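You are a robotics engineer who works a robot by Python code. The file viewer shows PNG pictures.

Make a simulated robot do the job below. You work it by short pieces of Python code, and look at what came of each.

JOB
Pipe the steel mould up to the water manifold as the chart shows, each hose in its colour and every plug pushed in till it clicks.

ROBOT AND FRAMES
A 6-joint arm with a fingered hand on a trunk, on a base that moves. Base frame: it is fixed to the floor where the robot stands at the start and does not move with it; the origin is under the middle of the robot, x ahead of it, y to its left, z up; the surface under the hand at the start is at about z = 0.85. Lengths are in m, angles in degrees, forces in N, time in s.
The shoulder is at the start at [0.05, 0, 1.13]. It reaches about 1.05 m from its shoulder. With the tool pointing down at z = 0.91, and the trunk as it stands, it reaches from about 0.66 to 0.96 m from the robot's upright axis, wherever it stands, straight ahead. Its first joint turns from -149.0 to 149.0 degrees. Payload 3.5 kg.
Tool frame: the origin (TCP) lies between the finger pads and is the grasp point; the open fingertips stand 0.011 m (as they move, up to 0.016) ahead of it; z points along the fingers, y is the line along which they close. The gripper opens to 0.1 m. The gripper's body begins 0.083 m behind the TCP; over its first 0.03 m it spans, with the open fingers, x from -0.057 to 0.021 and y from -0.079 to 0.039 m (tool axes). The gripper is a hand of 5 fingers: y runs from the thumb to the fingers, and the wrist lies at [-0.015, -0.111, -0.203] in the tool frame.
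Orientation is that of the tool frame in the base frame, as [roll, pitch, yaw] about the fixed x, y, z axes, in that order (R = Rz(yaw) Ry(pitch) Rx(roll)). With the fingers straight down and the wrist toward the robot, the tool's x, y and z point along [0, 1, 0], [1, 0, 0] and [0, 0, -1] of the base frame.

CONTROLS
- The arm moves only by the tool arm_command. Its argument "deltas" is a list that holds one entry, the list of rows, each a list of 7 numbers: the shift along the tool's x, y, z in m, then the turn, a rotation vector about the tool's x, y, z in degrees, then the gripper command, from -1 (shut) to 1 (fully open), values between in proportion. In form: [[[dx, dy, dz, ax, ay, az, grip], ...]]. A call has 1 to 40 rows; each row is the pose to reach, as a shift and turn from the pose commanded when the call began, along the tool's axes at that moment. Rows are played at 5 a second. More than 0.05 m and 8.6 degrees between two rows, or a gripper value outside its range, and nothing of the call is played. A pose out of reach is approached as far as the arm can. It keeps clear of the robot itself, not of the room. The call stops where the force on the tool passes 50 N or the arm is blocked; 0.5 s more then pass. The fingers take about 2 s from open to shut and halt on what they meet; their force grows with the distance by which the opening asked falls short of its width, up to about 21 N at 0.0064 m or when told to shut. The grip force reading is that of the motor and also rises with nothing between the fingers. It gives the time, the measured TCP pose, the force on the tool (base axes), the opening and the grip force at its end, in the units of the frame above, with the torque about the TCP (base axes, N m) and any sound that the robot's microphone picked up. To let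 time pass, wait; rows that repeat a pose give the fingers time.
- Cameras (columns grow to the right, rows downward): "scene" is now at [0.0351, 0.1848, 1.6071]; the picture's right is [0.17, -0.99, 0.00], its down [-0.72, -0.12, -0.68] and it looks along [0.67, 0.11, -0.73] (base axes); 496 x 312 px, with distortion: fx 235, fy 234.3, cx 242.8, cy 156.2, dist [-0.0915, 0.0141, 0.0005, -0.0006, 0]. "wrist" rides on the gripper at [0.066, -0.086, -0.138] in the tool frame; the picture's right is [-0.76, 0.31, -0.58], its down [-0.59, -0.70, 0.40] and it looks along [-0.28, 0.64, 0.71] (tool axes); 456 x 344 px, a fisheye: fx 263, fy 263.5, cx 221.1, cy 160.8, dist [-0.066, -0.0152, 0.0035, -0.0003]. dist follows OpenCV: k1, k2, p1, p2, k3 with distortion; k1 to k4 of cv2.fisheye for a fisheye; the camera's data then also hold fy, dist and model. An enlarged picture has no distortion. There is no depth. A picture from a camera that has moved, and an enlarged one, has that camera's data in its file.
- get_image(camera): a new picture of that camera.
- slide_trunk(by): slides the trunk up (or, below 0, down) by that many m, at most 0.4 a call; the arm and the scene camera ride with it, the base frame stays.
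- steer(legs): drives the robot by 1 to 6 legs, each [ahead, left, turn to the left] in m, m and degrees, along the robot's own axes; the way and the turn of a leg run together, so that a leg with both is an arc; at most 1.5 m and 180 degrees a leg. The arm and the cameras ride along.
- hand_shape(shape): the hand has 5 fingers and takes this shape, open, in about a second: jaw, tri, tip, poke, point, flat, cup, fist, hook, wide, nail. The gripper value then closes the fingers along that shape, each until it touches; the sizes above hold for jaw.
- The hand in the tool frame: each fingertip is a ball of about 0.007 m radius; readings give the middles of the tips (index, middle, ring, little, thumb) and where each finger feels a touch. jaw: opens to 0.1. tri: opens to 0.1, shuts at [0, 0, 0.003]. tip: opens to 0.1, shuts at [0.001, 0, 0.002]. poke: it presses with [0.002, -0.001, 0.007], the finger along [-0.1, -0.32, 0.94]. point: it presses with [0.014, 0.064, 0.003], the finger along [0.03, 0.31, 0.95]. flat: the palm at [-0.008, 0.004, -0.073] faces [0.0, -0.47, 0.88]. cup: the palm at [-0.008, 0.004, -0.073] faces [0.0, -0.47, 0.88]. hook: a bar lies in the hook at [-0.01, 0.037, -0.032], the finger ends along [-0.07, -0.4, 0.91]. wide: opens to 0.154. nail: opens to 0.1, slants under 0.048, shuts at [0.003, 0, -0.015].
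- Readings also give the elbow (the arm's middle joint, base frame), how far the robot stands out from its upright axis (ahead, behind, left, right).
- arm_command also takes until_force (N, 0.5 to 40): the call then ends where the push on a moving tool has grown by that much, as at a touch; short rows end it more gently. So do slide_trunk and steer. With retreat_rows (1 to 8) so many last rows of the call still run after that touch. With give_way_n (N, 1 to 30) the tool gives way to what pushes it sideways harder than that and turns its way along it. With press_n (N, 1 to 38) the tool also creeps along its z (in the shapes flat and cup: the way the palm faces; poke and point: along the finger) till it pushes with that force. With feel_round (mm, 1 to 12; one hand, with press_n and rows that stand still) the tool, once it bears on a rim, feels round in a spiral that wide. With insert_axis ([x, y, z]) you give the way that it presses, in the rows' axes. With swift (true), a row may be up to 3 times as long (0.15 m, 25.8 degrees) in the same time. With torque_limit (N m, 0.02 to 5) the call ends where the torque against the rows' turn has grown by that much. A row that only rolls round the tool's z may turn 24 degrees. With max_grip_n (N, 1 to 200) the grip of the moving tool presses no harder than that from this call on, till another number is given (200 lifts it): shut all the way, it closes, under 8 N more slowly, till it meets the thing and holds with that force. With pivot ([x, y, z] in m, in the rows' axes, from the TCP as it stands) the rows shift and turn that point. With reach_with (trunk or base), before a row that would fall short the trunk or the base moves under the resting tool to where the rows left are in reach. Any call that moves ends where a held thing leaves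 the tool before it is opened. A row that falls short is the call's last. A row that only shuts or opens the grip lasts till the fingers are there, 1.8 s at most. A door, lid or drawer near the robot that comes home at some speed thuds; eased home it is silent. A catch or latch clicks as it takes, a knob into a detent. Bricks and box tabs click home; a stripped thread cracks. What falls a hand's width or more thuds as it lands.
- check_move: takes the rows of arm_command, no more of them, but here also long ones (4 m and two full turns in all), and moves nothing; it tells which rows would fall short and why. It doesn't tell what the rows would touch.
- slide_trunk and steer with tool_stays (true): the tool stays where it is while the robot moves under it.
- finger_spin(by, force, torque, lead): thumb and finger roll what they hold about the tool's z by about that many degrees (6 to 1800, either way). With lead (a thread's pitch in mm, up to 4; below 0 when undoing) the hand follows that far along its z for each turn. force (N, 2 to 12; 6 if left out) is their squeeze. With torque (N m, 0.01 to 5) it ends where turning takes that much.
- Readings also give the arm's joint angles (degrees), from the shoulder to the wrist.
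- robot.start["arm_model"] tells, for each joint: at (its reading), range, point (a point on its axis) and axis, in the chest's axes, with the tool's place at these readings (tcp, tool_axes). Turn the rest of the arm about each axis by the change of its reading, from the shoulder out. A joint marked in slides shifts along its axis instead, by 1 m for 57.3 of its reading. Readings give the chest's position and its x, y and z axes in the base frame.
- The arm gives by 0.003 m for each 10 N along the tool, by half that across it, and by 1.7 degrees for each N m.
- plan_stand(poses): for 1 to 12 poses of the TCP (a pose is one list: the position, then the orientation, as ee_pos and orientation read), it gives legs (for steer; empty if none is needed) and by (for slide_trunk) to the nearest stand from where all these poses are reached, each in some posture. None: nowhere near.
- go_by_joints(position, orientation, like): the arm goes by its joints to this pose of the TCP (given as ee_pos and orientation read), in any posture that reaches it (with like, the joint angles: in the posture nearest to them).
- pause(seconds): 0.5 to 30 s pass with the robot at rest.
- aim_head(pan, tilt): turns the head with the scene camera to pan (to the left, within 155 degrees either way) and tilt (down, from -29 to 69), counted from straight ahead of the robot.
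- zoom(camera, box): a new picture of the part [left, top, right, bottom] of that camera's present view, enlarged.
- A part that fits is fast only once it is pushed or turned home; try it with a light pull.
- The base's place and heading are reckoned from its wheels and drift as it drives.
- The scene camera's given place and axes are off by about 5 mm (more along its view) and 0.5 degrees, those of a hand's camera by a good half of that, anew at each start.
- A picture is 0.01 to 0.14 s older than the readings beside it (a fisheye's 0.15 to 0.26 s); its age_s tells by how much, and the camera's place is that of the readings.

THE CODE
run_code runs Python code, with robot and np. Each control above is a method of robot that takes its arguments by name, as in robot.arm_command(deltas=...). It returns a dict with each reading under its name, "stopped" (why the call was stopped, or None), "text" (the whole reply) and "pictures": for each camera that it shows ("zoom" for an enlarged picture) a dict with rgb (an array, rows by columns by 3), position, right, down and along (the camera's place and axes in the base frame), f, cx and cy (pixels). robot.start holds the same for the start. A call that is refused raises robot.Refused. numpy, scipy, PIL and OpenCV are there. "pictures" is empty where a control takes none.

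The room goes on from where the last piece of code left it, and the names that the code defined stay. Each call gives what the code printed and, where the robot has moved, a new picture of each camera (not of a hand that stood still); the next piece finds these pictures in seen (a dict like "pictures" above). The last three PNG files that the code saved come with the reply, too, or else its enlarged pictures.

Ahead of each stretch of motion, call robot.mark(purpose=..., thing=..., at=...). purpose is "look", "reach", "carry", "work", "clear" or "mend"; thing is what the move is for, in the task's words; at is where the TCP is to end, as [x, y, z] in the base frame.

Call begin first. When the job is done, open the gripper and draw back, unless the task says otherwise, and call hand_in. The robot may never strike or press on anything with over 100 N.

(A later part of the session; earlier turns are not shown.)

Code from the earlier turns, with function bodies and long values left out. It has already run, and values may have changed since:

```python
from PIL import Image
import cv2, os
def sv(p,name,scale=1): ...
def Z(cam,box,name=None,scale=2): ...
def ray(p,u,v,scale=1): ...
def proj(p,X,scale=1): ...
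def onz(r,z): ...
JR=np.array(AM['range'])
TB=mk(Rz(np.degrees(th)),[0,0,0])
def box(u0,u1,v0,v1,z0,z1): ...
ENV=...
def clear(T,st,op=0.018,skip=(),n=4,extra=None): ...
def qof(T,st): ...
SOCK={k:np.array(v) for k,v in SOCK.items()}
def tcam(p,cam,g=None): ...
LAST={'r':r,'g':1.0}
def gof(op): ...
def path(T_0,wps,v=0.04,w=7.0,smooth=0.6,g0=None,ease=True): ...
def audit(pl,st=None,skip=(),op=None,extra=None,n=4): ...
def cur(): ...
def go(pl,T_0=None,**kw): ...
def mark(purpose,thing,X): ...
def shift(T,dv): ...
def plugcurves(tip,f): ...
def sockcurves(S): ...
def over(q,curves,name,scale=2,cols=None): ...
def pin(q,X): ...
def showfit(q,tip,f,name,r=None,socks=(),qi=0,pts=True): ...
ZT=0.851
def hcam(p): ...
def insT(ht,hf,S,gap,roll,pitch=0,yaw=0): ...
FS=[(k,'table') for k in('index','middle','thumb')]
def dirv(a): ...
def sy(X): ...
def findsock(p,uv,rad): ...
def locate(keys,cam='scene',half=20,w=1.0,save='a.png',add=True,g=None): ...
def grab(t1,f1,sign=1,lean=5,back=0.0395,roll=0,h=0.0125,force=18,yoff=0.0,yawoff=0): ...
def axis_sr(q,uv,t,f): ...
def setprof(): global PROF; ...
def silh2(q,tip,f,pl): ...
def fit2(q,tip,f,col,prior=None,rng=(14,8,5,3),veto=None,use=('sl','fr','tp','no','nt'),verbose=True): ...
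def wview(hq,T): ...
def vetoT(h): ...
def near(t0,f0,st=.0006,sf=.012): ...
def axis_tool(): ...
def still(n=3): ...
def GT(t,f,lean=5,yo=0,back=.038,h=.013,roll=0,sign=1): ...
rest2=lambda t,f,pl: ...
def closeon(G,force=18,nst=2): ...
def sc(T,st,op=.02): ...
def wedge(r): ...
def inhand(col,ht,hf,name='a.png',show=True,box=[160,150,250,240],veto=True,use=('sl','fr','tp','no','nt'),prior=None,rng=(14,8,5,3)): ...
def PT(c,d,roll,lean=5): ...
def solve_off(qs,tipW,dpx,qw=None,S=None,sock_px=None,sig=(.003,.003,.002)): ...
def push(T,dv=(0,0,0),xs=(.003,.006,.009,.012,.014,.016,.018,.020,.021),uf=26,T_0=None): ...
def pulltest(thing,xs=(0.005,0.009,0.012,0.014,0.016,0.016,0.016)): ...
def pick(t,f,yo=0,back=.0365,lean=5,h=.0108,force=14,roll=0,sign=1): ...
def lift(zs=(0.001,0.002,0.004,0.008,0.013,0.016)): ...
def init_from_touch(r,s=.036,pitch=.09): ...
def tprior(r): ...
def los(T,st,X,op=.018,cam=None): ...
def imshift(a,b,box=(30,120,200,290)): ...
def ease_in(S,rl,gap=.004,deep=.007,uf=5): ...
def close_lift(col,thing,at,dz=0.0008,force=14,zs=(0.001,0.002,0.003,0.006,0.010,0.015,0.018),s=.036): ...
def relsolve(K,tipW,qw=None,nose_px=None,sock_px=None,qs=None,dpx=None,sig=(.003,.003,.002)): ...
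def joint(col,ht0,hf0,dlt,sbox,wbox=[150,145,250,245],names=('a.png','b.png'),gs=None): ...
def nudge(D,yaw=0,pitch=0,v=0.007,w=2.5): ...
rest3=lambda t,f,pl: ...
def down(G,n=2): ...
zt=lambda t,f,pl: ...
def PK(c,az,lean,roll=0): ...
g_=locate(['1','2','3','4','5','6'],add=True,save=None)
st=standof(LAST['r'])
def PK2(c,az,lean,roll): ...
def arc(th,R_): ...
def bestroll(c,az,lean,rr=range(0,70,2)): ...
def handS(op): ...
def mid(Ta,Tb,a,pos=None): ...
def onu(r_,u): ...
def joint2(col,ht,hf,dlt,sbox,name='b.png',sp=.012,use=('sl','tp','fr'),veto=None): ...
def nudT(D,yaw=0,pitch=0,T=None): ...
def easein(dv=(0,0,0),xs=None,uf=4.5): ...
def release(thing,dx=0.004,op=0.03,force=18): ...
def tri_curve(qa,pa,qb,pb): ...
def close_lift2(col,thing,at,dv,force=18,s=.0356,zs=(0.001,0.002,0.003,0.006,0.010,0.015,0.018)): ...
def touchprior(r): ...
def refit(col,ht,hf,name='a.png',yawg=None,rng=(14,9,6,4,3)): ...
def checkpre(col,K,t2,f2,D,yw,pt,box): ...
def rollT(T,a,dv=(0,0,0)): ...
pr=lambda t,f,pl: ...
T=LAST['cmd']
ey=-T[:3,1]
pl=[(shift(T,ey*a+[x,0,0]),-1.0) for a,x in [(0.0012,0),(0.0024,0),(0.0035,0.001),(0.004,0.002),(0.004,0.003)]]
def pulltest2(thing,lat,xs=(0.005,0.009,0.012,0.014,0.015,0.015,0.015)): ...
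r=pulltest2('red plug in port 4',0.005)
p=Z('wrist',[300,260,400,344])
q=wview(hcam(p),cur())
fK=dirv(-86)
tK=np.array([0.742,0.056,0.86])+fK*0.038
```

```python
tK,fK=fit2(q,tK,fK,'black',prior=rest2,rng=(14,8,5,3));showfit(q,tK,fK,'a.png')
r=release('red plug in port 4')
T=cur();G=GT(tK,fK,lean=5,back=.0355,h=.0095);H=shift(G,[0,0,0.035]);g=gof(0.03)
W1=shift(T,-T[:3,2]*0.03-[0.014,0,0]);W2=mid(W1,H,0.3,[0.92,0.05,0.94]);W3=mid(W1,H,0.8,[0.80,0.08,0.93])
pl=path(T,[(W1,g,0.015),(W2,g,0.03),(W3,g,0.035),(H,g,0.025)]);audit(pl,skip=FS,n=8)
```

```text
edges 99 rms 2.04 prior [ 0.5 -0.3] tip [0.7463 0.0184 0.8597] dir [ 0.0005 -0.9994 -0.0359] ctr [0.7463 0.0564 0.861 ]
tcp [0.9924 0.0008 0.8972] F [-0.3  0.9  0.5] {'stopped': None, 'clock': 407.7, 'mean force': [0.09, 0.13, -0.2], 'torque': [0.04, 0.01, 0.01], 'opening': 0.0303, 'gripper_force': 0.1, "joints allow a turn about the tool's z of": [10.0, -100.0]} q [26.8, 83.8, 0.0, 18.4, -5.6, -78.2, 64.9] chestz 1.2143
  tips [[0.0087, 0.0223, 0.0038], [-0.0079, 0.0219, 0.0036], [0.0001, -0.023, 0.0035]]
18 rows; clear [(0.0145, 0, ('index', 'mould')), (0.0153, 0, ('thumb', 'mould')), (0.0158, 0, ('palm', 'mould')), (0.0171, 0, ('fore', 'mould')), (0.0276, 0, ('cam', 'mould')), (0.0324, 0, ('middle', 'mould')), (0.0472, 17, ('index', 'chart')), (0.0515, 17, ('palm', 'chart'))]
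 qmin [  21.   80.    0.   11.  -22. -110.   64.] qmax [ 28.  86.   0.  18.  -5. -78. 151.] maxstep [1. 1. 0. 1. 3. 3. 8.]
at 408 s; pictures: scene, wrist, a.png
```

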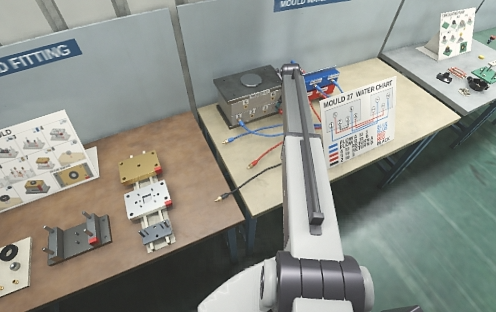

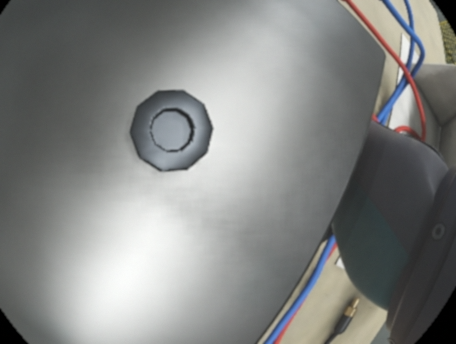

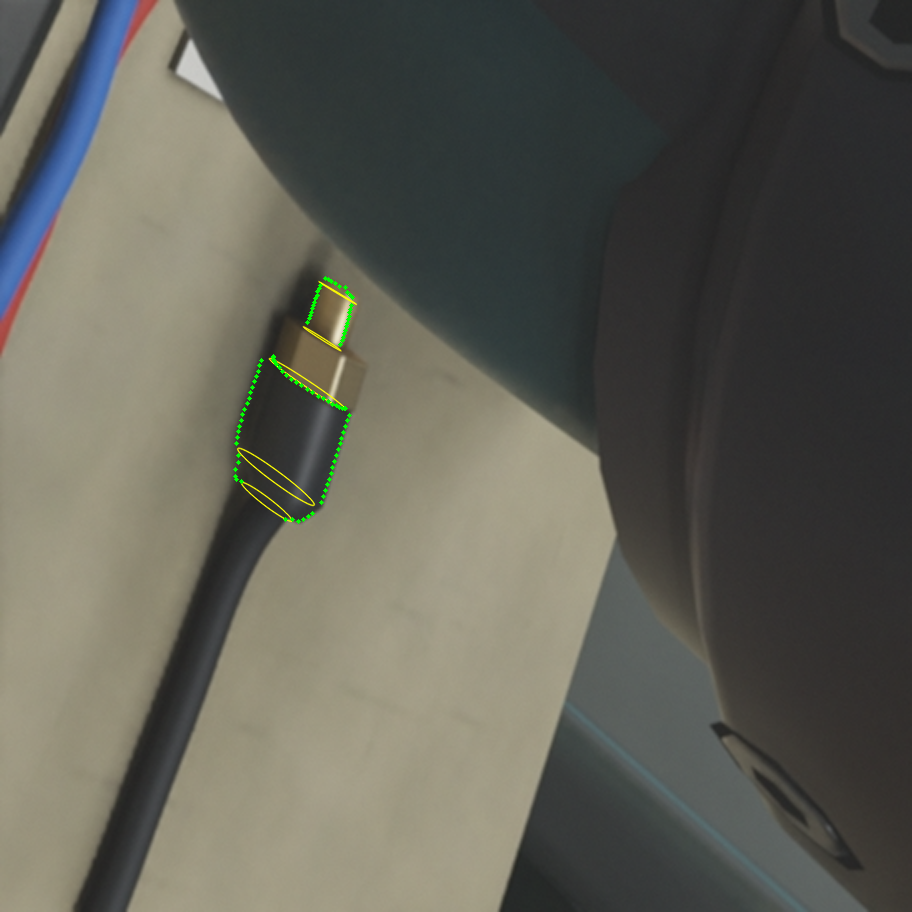

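```python
fK=dirv(-85);tK=np.array([0.7465,0.0184,0.86]);G=GT(tK,fK,lean=5,back=.0355,h=.0095);H=shift(G,[0,0,0.033])
W2=mid(W1,H,0.3,[0.92,0.05,0.94]);W3=mid(W1,H,0.8,[0.80,0.08,0.925])
pl=path(T,[(W1,g,0.015),(W2,g,0.03),(W3,g,0.035),(H,g,0.025)]);audit(pl,skip=FS,n=3)
mark('reach','black hose plug for port 3',G[:3,3]);r=go(pl)
p=Z('wrist',[120,130,280,290]);q=wview(hcam(p),cur());over(q,plugcurves(tK,fK),'a.png')
ps=Z('scene',[220,90,340,180],'b.png')
```

```text
18 rows; clear [(0.0144, 0, ('index', 'mould')), (0.0152, 0, ('thumb', 'mould')), (0.0158, 0, ('palm', 'mould'))]
 qmin [  21.   79.    0.   10.  -24. -108.   64.] qmax [ 28.  86.   0.  18.  -5. -78. 147.] maxstep [1. 1. 0. 1. 3. 3. 7.]
tcp [0.7423 0.0537 0.8939] F [ 0.3 -1.2  0. ] {'stopped': None, 'clock': 411.7, 'torque': [-0.03, -0.02, 0.0], 'opening': 0.0303, 'gripper_force': 0.2, "joints allow a turn about the tool's z of": [30.0, -100.0]} q [24.5, 79.5, 0.0, 10.2, -24.3, -108.1, 146.9] chestz 1.2143
  tips [[0.0087, 0.0223, 0.0038], [-0.0079, 0.0219, 0.0036], [0.0001, -0.023, 0.0035]]
at 412 s; pictures: scene, wrist, a.png, b.png
```

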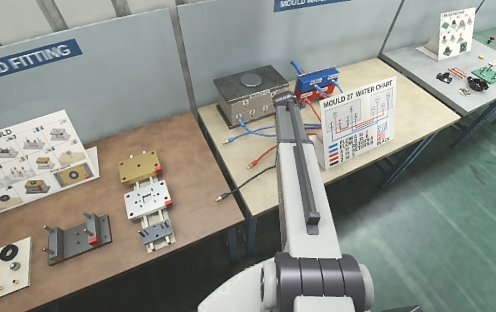

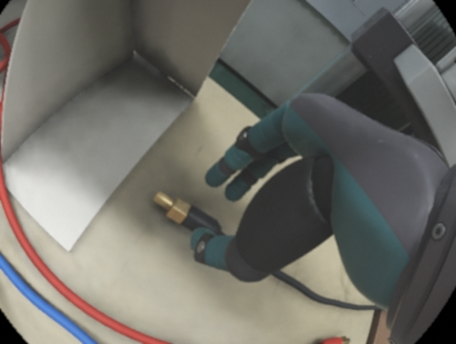

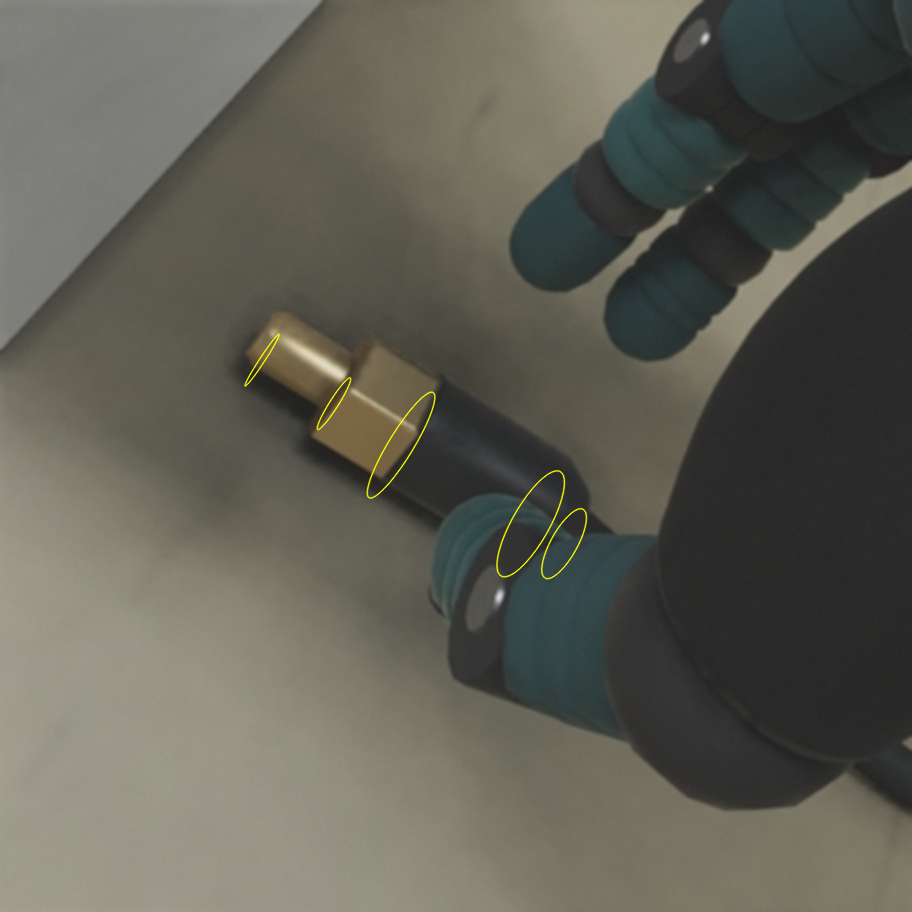

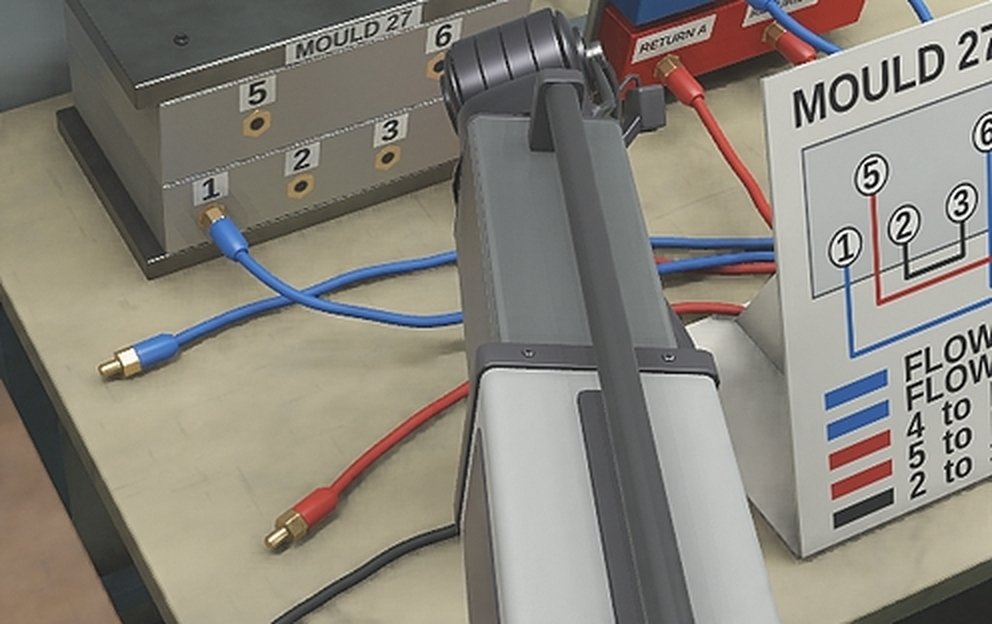

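```python
t0=onz(ray(q,260,333,2),0.86);print(t0)
tK,fK=fit2(q,t0,fK,'black',prior=rest2,rng=(8,5,3),veto=[(425,600),(430,540),(470,495),(520,492),(600,530),(700,530),(700,800),(450,700)]);showfit(q,tK,fK,'a.png')
```

```text
[0.7432 0.0172 0.86  ]
edges 86 rms 0.82 prior [0.1 1.1] tip [0.7433 0.0175 0.8601] dir [ 0.075  -0.9971 -0.0088] ctr [0.7404 0.0554 0.8604]
at 412 s; pictures: a.png
```

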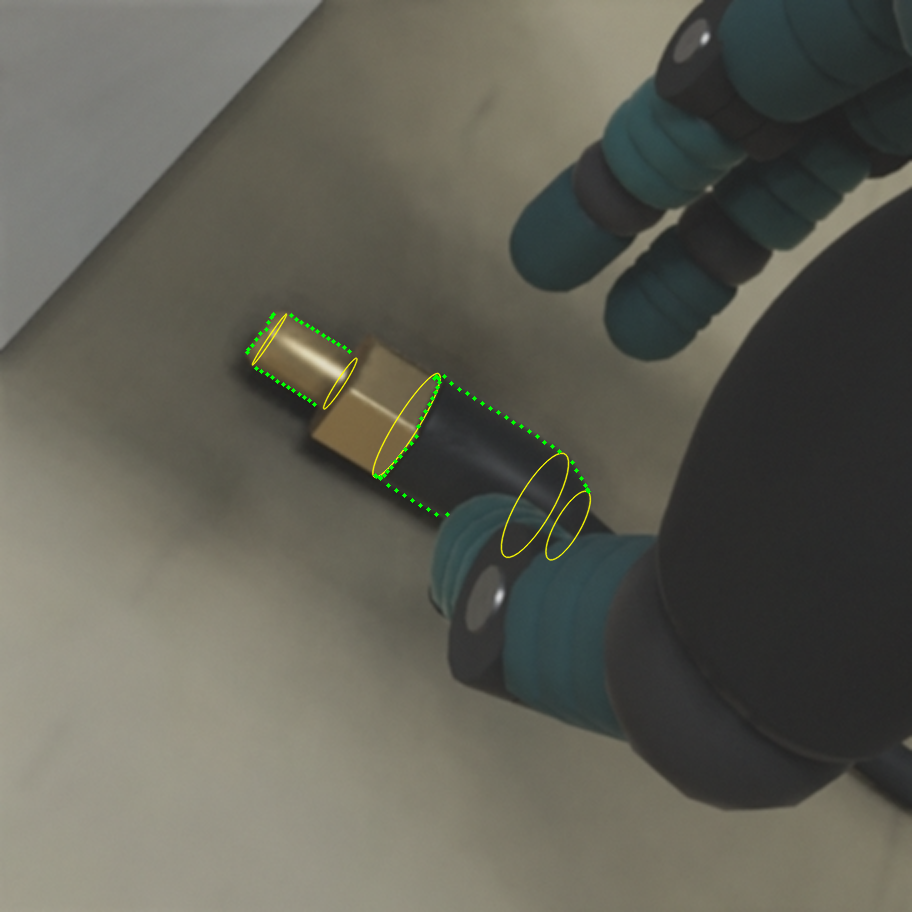

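```python
G=GT(tK,fK,lean=5,back=.036,h=.0097)
r=down(G)
p=Z('wrist',[140,130,270,260]);q=wview(hcam(p),cur())
t_,f_=fit2(q,tK,fK,'black',prior=rest2,rng=(12,8,5,3),use=('fr','no','nt','sl'));showfit(q,t_,f_,'a.png',r)
print(np.linalg.inv(cur())@np.r_[t_,1])
```

```text
8 rows; clear [(0.0341, 5, ('ring', 'table')), (0.0438, 5, ('index', 'foot'))]
 qmin [  24.   77.    0.   10.  -24. -108.  147.] qmax [  25.   79.    0.   10.  -23. -106.  149.] maxstep [0. 1. 0. 0. 0. 1. 1.]
tcp [0.7409 0.0533 0.8617] F [-0.5  0.7  4.7] {'stopped': None, 'clock': 413.6, 'mean force': [-0.78, 0.53, 4.69], 'torque': [0.03, 0.12, -0.02], 'opening': 0.0309, 'gripper_force': 0.0, 'touch': [None, [-0.0134, 0.023, 0.011], None, None, None], "joints allow a turn about the tool's z of": [20.0, -120.0]} q [24.9, 76.8, 0.0, 10.6, -23.3, -106.2, 148.4] chestz 1.2141
  tips [[0.0087, 0.0223, 0.0038], [-0.0096, 0.0212, 0.0034], [0.0001, -0.023, 0.0035]]
  touch-tip mm [None, [-3.8, 1.8, 7.6], None]
edges 87 rms 1.08 prior [ 0.1 -0.1] tip [0.7446 0.0183 0.8597] dir [ 0.0716 -0.9969 -0.0312] ctr [0.7419 0.0562 0.8609]
[ 0.0348 -0.0011  0.0049  1.    ]
at 414 s; pictures: scene, wrist, a.png
```

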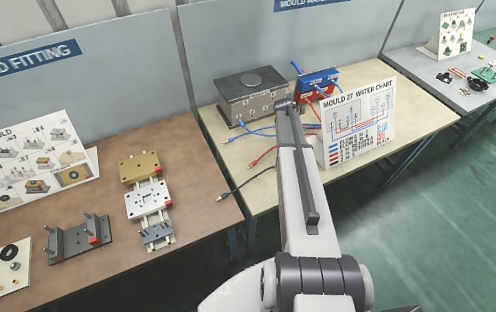

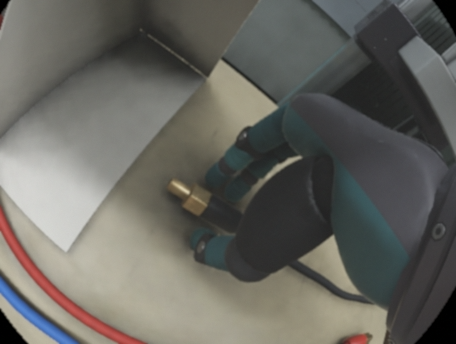

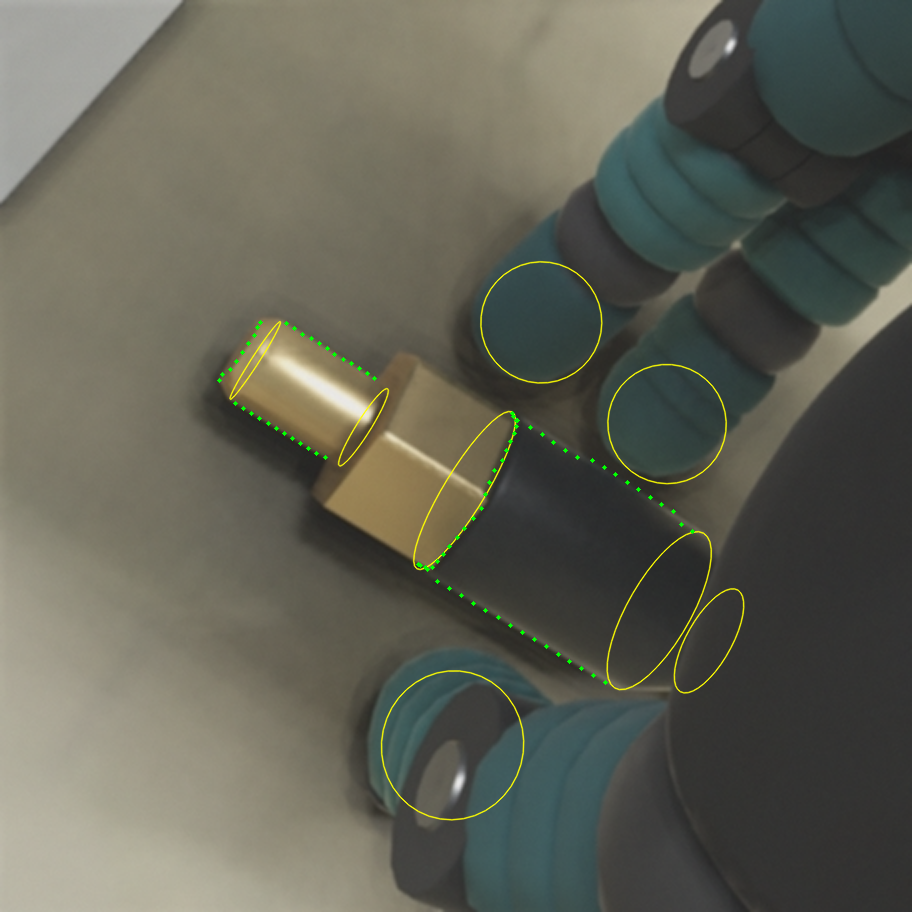

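```python
r,ht,hf,h=close_lift2('black','black hose plug for port 3',SOCK['3']-[0.06,0,0],-f_*[1,1,0]*0.0015+[0,0,0.0008],s=.036)
```

```text
tcp [0.7409 0.0548 0.8623] F [-0.3  0.9  1.9] {'stopped': None, 'clock': 414.9, 'mean force': [-1.0, -0.33, 3.7], 'torque': [0.07, 0.07, 0.01], 'opening': 0.0147, 'gripper_force': 17.7, 'touch': [[0.0079, 0.0093, 0.0047], [-0.0098, 0.0122, 0.0069], None, None, [-0.0002, -0.008, 0.0023]], "joints allow a turn about the tool's z of": [20.0, -120.0]} q [24.7, 76.8, 0.0, 10.5, -23.2, -106.2, 148.5] chestz 1.214
  tips [[0.008, 0.0139, 0.004], [-0.0085, 0.0152, 0.0042], [0.0002, -0.0134, 0.0017]]
  touch-tip mm [[-0.1, -4.6, 0.7], [-1.3, -3.0, 2.7], [-0.4, 5.4, 0.6]]
tcp [0.7418 0.0546 0.8781] F [ 0.9 -0.  -1.2] {'stopped': None, 'clock': 416.7, 'torque': [-0.06, 0.01, 0.04], 'opening': 0.0141, 'gripper_force': 18.4, 'touch': [[0.008, 0.009, 0.0039], [-0.0079, 0.0104, 0.003], None, None, [0.0005, -0.0077, 0.0025]], "joints allow a turn about the tool's z of": [20.0, -110.0]} q [24.7, 78.2, 0.0, 10.4, -23.4, -107.2, 148.0] chestz 1.214
  tips [[0.008, 0.0139, 0.004], [-0.0078, 0.0158, 0.0031], [0.0004, -0.0129, 0.0023]]
  touch-tip mm [[0.0, -4.9, -0.1], [-0.1, -5.4, -0.1], [0.1, 5.2, 0.2]]
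edges 77 rms 1.16 prior [0.1] tip [ 0.0371 -0.      0.0033] dir [ 0.9986 -0.0101  0.0516] ctr [-0.0008  0.0003  0.0013]
at 417 s; pictures: scene, wrist, a.png
```

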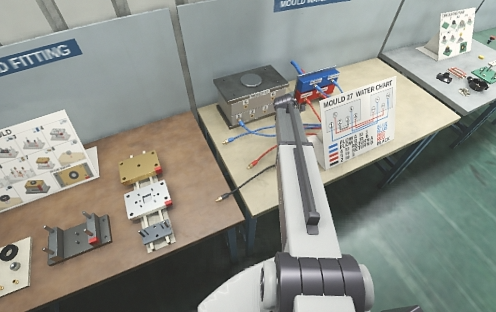

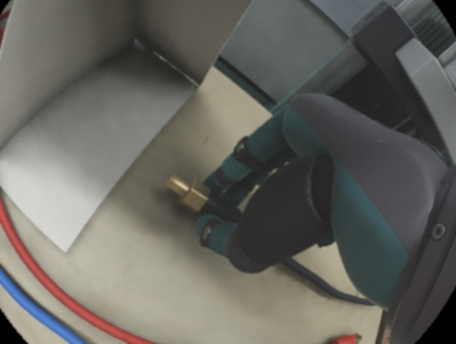

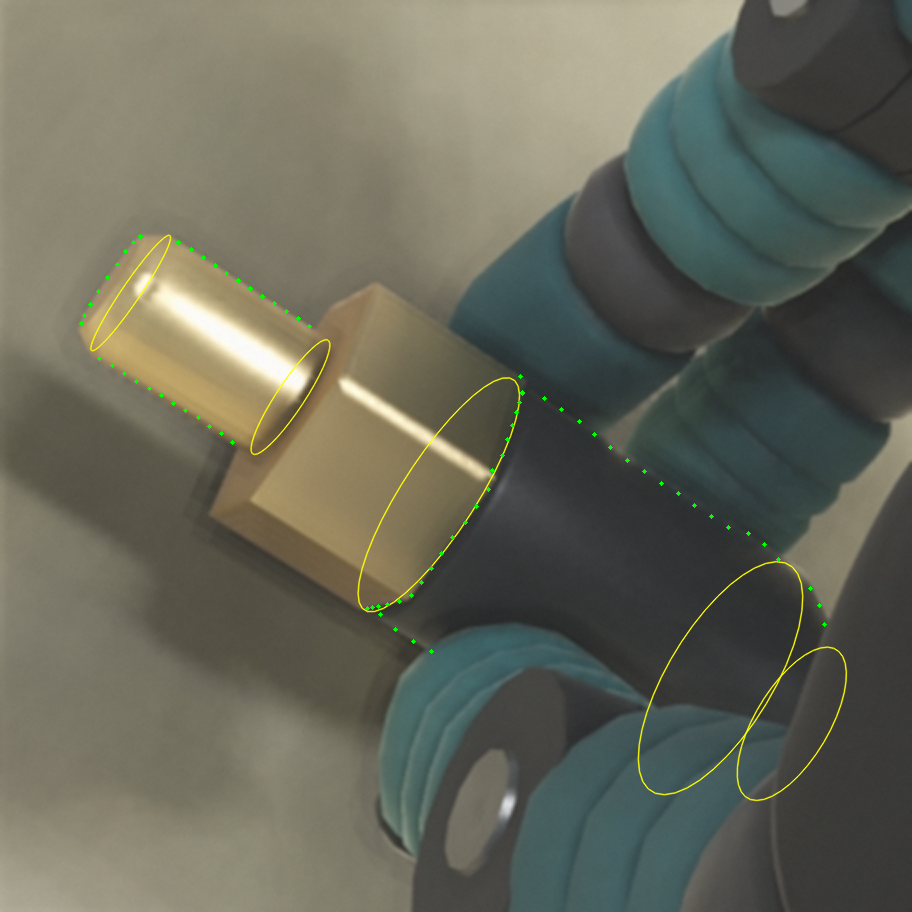

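```python
ps=Z('scene',[190,130,310,220],'a.png');qs=tcam(ps,'s',g_)
def plugbox(k,L=0.075): S=SOCK[k];return box(S[0]-L,S[0],S[1]-.0095,S[1]+.0095,S[2]-.0095,S[2]+.0095)
for k in('1','4'): ENV['p'+k]=plugbox(k)
for roll in (20,25,30,35):
    for gap in (0.027,-0.017):
        T=insT(ht,hf,SOCK['3'],gap,roll);print(roll,gap,qof(T,st).round(0),clear(T,st,n=3),[c for c in clear(T,st,op=.03,n=60) if c[2]=='p4'][:2])
    T=insT(ht,hf,SOCK['3'],0.007,roll);print('   los nose',los(T,st,SOCK['3']-[0.007,0,0]),'sleeve',los(T,st,SOCK['3']-[0.055,0,0]))
```

```text
20 0.027 [ 21.  83.   0.  14. -15. -74.  71.] [(0.0094, 'middle', 'p4'), (0.0136, 'index', 'p4'), (0.0225, 'cam', 'mould')] [(0.0051, 'middle', 'p4'), (0.0093, 'index', 'p4')]
20 -0.017 [ 19.  83.   0.  16. -15. -75.  72.] [(0.0024, 'index', 'mould'), (0.006, 'thumb', 'mould'), (0.0063, 'palm', 'mould')] [(0.0051, 'middle', 'p4'), (0.0093, 'index', 'p4')]
   los nose [(-0.005, 'thumb'), (-0.002, 'boom'), (0.023, 'index')] sleeve [(-0.002, 'boom'), (0.008, 'middle'), (0.01, 'thumb')]
25 0.027 [ 22.  83.   0.  14. -10. -76.  68.] [(0.0062, 'middle', 'p4'), (0.0101, 'index', 'p4'), (0.0249, 'cam', 'mould')] [(0.0017, 'middle', 'p4'), (0.0056, 'index', 'p4')]
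25 -0.017 [ 21.  83.   0.  16. -10. -77.  70.] [(0.0024, 'index', 'mould'), (0.006, 'thumb', 'mould'), (0.0062, 'middle', 'p4')] [(0.0017, 'middle', 'p4'), (0.0056, 'index', 'p4')]
   los nose [(-0.002, 'thumb'), (0.005, 'boom'), (0.024, 'index')] sleeve [(-0.003, 'boom'), (0.008, 'middle'), (0.01, 'thumb')]
30 0.027 [ 24.  83.   0.  15.  -5. -78.  66.] [(0.0038, 'middle', 'p4'), (0.007, 'index', 'p4'), (0.0261, 'cam', 'mould')] [(-0.0002, 'middle', 'p4'), (0.0026, 'index', 'p4')]
30 -0.017 [ 22.  83.   0.  17.  -6. -79.  67.] [(0.0024, 'index', 'mould'), (0.0038, 'middle', 'p4'), (0.006, 'thumb', 'mould')] [(-0.0003, 'middle', 'p4'), (0.0026, 'index', 'p4')]
   los nose [(-0.0, 'thumb'), (0.019, 'boom'), (0.024, 'index')] sleeve [(0.004, 'boom'), (0.008, 'middle'), (0.01, 'thumb')]
35 0.027 [ 25.  83.   0.  15.  -1. -80.  64.] [(0.0028, 'middle', 'p4'), (0.0049, 'index', 'p4'), (0.0239, 'ring', 'p4')] [(-0.0009, 'middle', 'p4'), (0.0011, 'index', 'p4')]
35 -0.017 [ 23.  83.   0.  17.  -1. -81.  65.] [(0.0024, 'index', 'mould'), (0.0028, 'middle', 'p4'), (0.0049, 'index', 'p4')] [(-0.0009, 'middle', 'p4'), (0.0011, 'index', 'p4')]
   los nose [(0.002, 'thumb'), (0.024, 'index'), (0.032, 'boom')] sleeve [(0.008, 'middle'), (0.01, 'thumb'), (0.017, 'boom')]
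at 417 s; pictures: a.png
```

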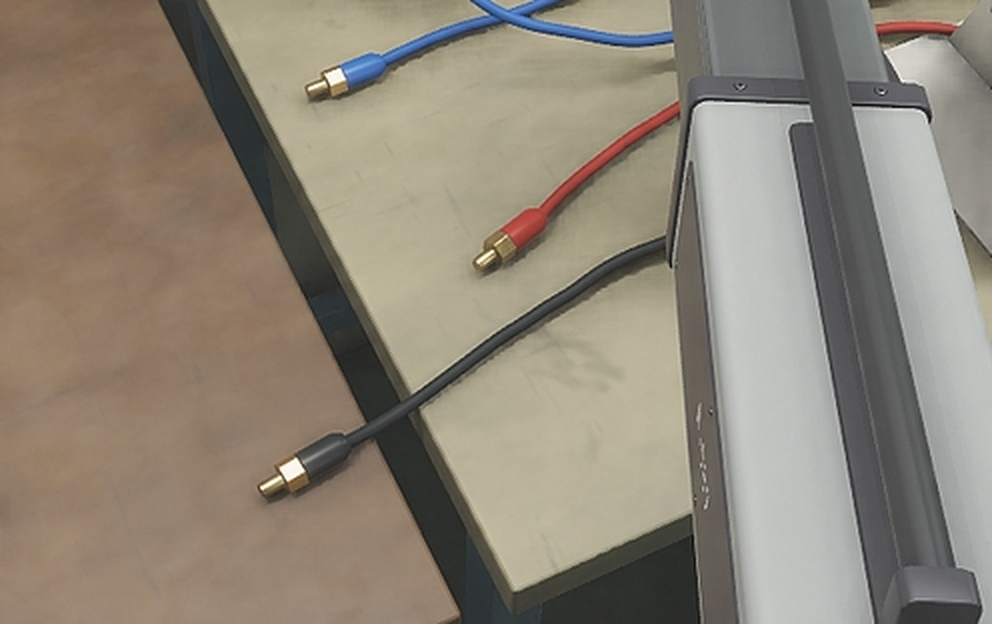

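```python
hp=[onz(ray(qs,*c_,2),ZT+.0035) for c_ in [(665,245),(610,267),(560,297),(500,338),(440,385),(400,412),(350,438)]]
k2t=onz(ray(qs,262,492,2),.86);k2r=onz(ray(qs,345,441,2),.86);print(np.round(hp,3),k2t,k2r)
print('R2l',onz(ray(qs,478,266,2),.86),onz(ray(qs,545,213,2),.86),'B2l',onz(ray(qs,308,93,2),.86),onz(ray(qs,384,61,2),.86))
T=cur();rear=T[:3,:3]@(ht-hf*.055)+T[:3,3]
ch=np.array([rear[:2]]+[a[:2] for a in hp[:-1]]+[k2r[:2]]);sl=np.r_[0,np.cumsum(np.linalg.norm(np.diff(ch,axis=0),axis=1))];print('len',sl[-1])
def ftl(way,N=8):
    s=np.linspace(0,sl[-1],N+1);c=np.c_[np.interp(s,sl,ch[:,0]),np.interp(s,sl,ch[:,1])];c=np.vstack([c,k2r[:2]+(k2t-k2r)[:2]*.7]);L=np.linalg.norm(np.diff(c,axis=0),axis=1)
    for w in way:
        p0=c[0].copy()
        for a in np.linspace(0,1,60):
            c[0]=p0+(np.array(w)-p0)*a
            for i in range(1,len(c)):
                d=c[i]-c[i-1];n=np.linalg.norm(d)
                if n>L[i-1]: c[i]=c[i-1]+d/n*L[i-1]
    d=c[-1]-c[-2];return c,np.degrees(np.arctan2(d[1],d[0]))
for way in ([(0.85,0.075),(0.978,0.074)],[(0.80,0.06),(0.88,0.03),(0.93,0.04),(0.978,0.074)]):
    for N in (8,3):
        c,a=ftl(way,N);print(N,c.round(3).tolist(),a)
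```

```text
[[0.742 0.172 0.854]
 [0.742 0.211 0.854]
 [0.736 0.249 0.854]
 [0.725 0.295 0.854]
 [0.711 0.341 0.854]
 [0.705 0.369 0.854]
 [0.701 0.402 0.854]] [0.6884 0.4603 0.86  ] [0.698  0.4064 0.86  ]
R2l [0.7741 0.2861 0.86  ] [0.7924 0.2306 0.86  ] B2l [0.9474 0.3278 0.86  ] [0.9519 0.2707 0.86  ]
len 0.33934065893020005
8 [[0.978, 0.074], [0.936, 0.075], [0.893, 0.077], [0.852, 0.085], [0.813, 0.102], [0.782, 0.131], [0.76, 0.167], [0.745, 0.207], [0.734, 0.248], [0.725, 0.285]] 103.21427162126265
3 [[0.978, 0.074], [0.868, 0.102], [0.785, 0.178], [0.736, 0.28], [0.723, 0.316]] 109.88862371467911
8 [[0.978, 0.074], [0.94, 0.055], [0.898, 0.048], [0.856, 0.055], [0.819, 0.074], [0.788, 0.103], [0.766, 0.139], [0.751, 0.179], [0.739, 0.22], [0.731, 0.257]] 103.07074409211845
3 [[0.978, 0.074], [0.865, 0.078], [0.784, 0.156], [0.739, 0.26], [0.726, 0.296]] 108.4062048253527
at 417 s; pictures: none, as the robot has not moved
```

```python
T=cur();E=insT(ht,hf,SOCK['3'],0.028,28)
M0=mid(T,E,0.1,[0.752,0.048,0.903]);M1=mid(T,E,0.45,[0.81,0.045,0.92]);M2=mid(T,E,0.85,[0.885,0.06,0.922]);M3=mid(T,E,1.0,[0.935,0.073,0.908])
pl=path(T,[(M0,-1.0,0.014),(M1,-1.0,0.018),(M2,-1.0,0.018),(M3,-1.0,0.016),(E,-1.0,0.010)],w=6);audit(pl,skip=FS,n=6)
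r=go(pl);wedge(r)
ps=Z('scene',[190,90,340,220],'c.png')
ht,hf=refit('black',ht,hf)
p=Z('wrist',[80,110,220,250]);q=wview(hcam(p),cur());T=cur();tw=T[:3,:3]@ht+T[:3,3];fw=T[:3,:3]@hf;print(tw,fw,q['position'])
over(q,plugcurves(tw,fw)+sockcurves(SOCK['3']),'b.png')
```

```text
21 rows; clear [(0.0043, 20, ('middle', 'p4')), (0.0078, 20, ('index', 'p4')), (0.0259, 20, ('cam', 'mould')), (0.0298, 20, ('ring', 'p4')), (0.0338, 3, ('index', 'chart')), (0.0348, 4, ('palm', 'chart'))]
 qmin [  23.   79.    0.   10.  -25. -107.   67.] qmax [ 25.  85.   0.  14.  -7. -77. 147.] maxstep [0. 1. 0. 1. 2. 2. 6.]
tcp [0.9537 0.0741 0.8956] F [-0.4 -0.9 -0.4] {'stopped': None, 'clock': 421.2, 'torque': [0.01, 0.01, -0.01], 'opening': 0.0114, 'gripper_force': 18.3, 'touch': [[0.0088, 0.0086, 0.0042], [-0.0083, 0.0091, 0.0041], None, None, [0.0, -0.009, 0.0012]], "joints allow a turn about the tool's z of": [40.0, -130.0]} q [22.8, 83.1, 0.0, 14.4, -7.6, -77.5, 67.1] chestz 1.2143
  tips [[0.0094, 0.0128, 0.0036], [-0.0079, 0.0136, 0.0038], [0.0, -0.0137, 0.003]]
  touch-tip mm [[-0.6, -4.2, 0.6], [-0.4, -4.5, 0.3], [0.0, 4.7, -1.8]]
edges 74 rms 1.14 prior [-1.4  0.4] tip [ 0.0368 -0.0014  0.0037] dir [ 0.9987 -0.0241  0.0446] ctr [-0.0011 -0.0005  0.002 ]
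[0.9907 0.0758 0.8944] [0.9999 0.0103 0.0102] [1.0117 0.0834 1.054 ]
at 421 s; pictures: scene, wrist, c.png, a.png, b.png
```

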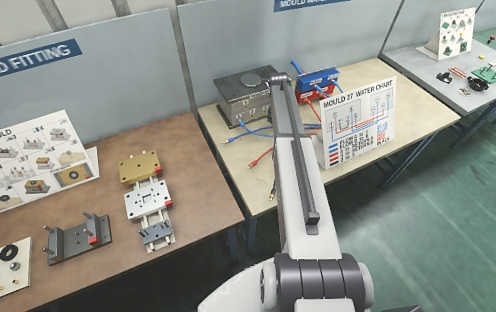

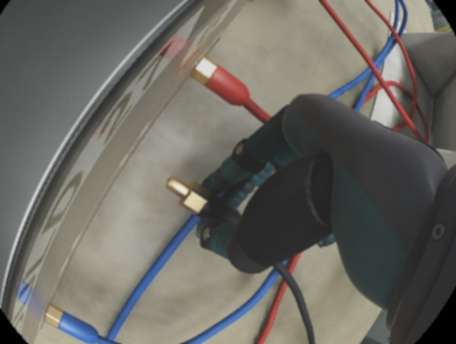

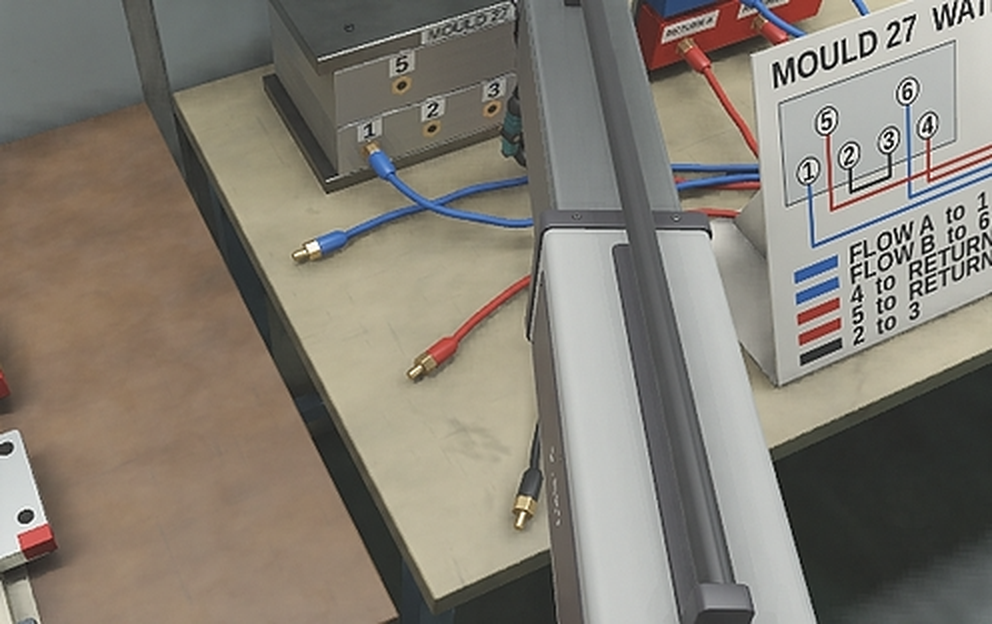

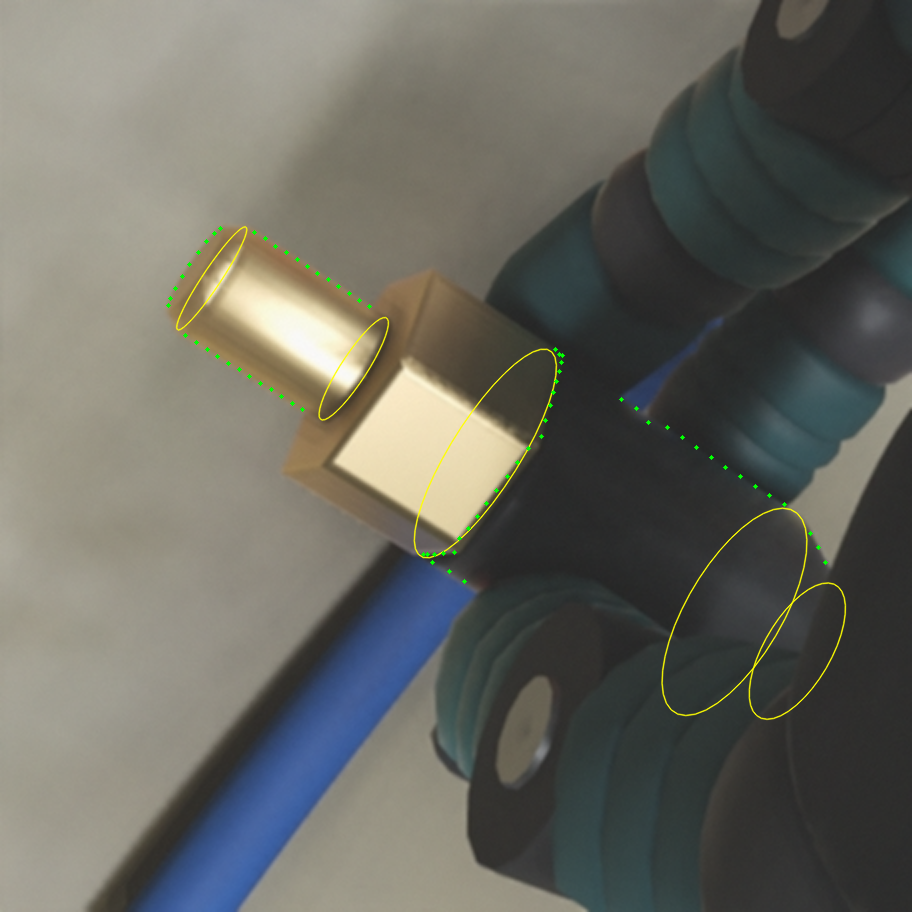

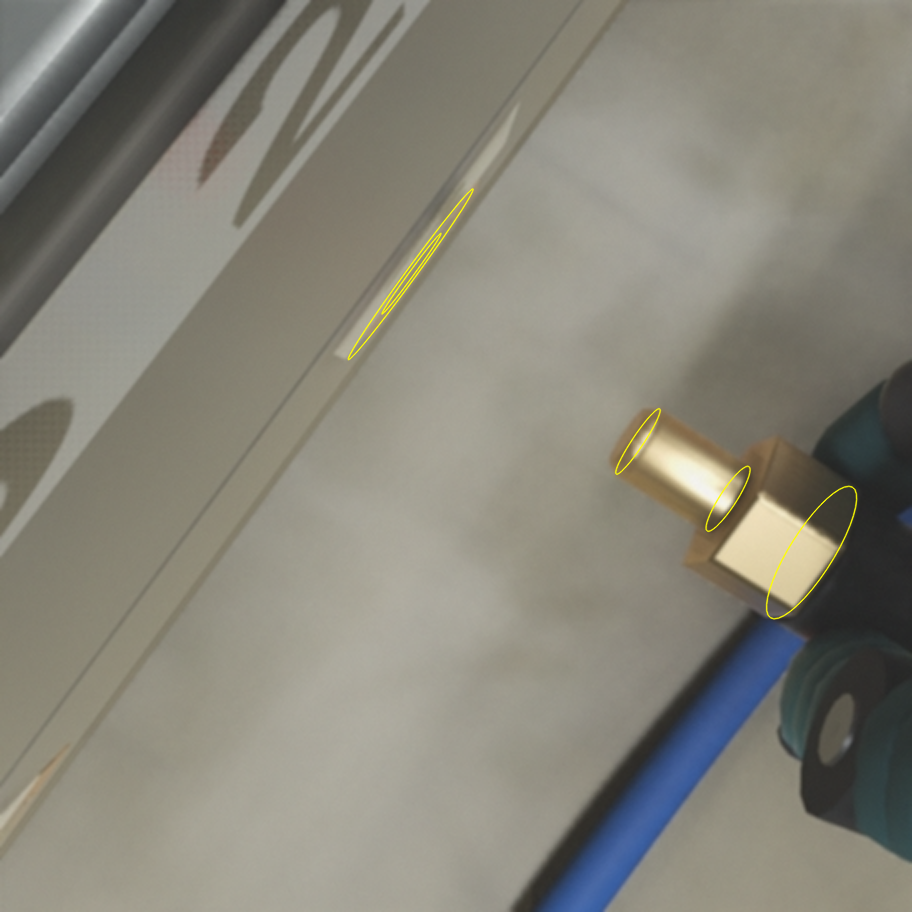

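```python
def sockzoom(K,name='a.png',half=30):
    full=robot.get_image(camera='wrist')['pictures']['wrist'];uv=proj(wview(hcam(full),cur()),SOCK[K])[0]
    p=Z('wrist',[int(uv[0]-half),int(uv[1]-half),int(uv[0]+half),int(uv[1]+half)]);q=wview(hcam(p),cur())
    im=cv2.resize(p['rgb'],None,fx=2,fy=2,interpolation=cv2.INTER_CUBIC).astype(float);m_=im.mean((0,1));im=np.clip((im-m_)*3+128,0,255).astype(np.uint8);Image.fromarray(im).save(name)
    print('model px',pin(q,SOCK[K])*2+.5);return p,q
p,q=sockzoom('3')
ps=Z('scene',[262,108,282,124]);qs=tcam(ps,'s',g_);over(qs,plugcurves(tw+[0.0008,0.001,-0.003],fw)+sockcurves(SOCK['3']),'b.png');sv(ps,'c.png',2)
```

```text
model px [[493.0292 472.3491]]
at 421 s; pictures: a.png, b.png, c.png
```

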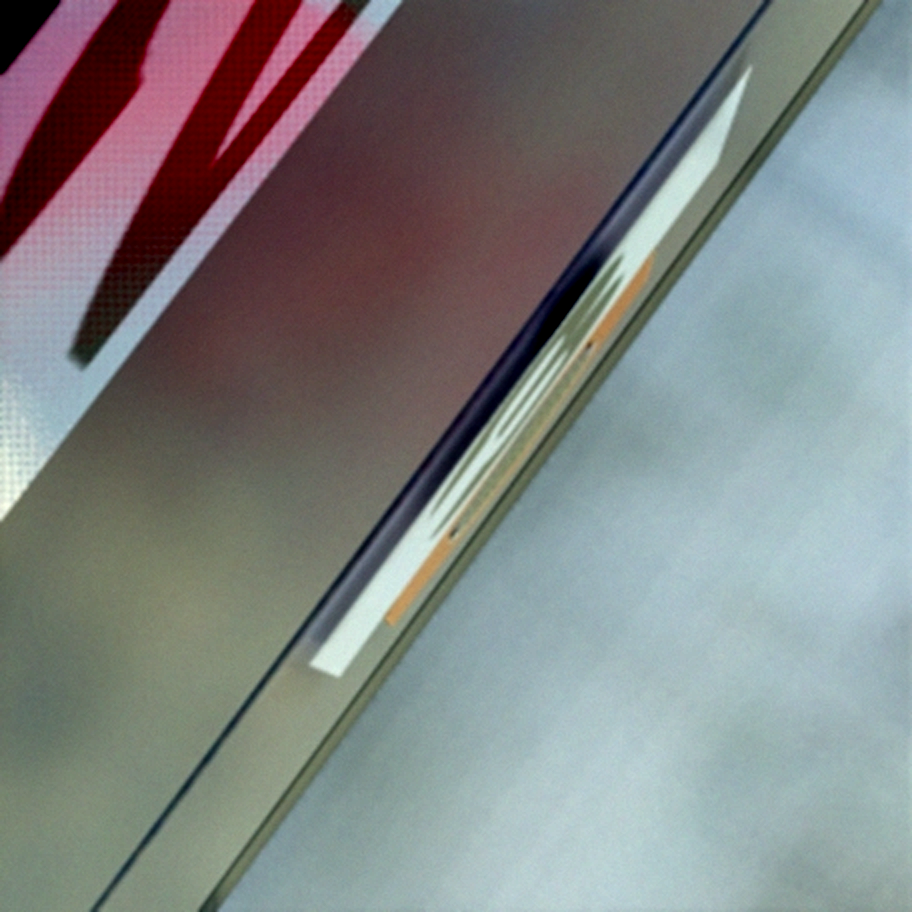

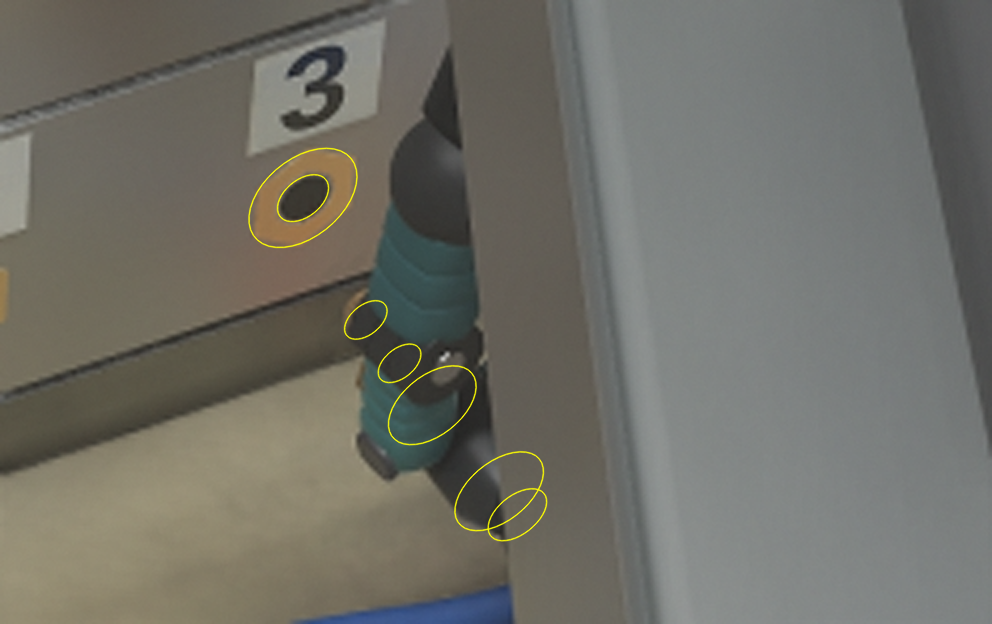

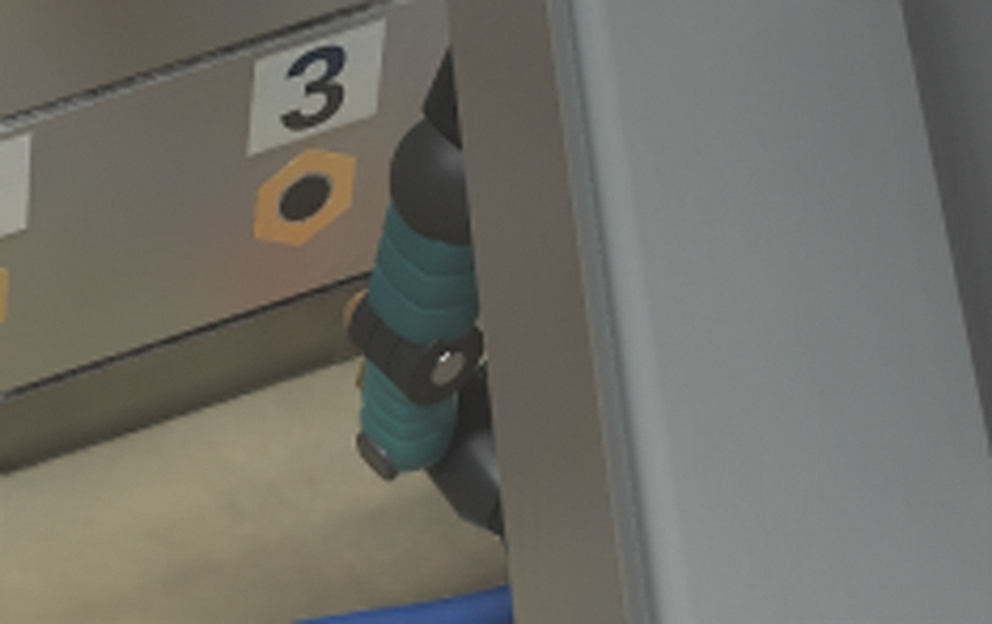

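```python
Sx=onz(ray(q,521.5,440,2),SOCK['3'][2]);dlt=SOCK['3']-Sx;print(dlt)
vt=[(366,285),(450,0),(992,0),(992,624),(505,624),(497,520),(470,440),(425,472),(380,480),(355,440),(356,345),(350,325),(356,305)]
t2,f2,qs=joint2('black',ht,hf,dlt,[262,108,282,124],use=('sl','tp','no','nt'),veto=vt,sp=.02)
im=np.array(Image.open('b.png'))[230:560,300:560];Image.fromarray(cv2.resize(im,None,fx=3,fy=3,interpolation=cv2.INTER_CUBIC)).save('a.png')
```

```text
[0.0002 0.0019 0.    ]
edges 19 rms 0.42 prior [ 1.9 -0.2  0.1  2.1] tip [0.9903 0.0768 0.8915] dir [ 0.9994  0.0078 -0.0334] ctr [0.9523 0.0765 0.8928]
wrist [0.9908 0.0777 0.8944] [0.9999 0.0103 0.0102] joint [0.9903 0.0768 0.8915] [ 0.9994  0.0078 -0.0334]
at 421 s; pictures: b.png, a.png
```

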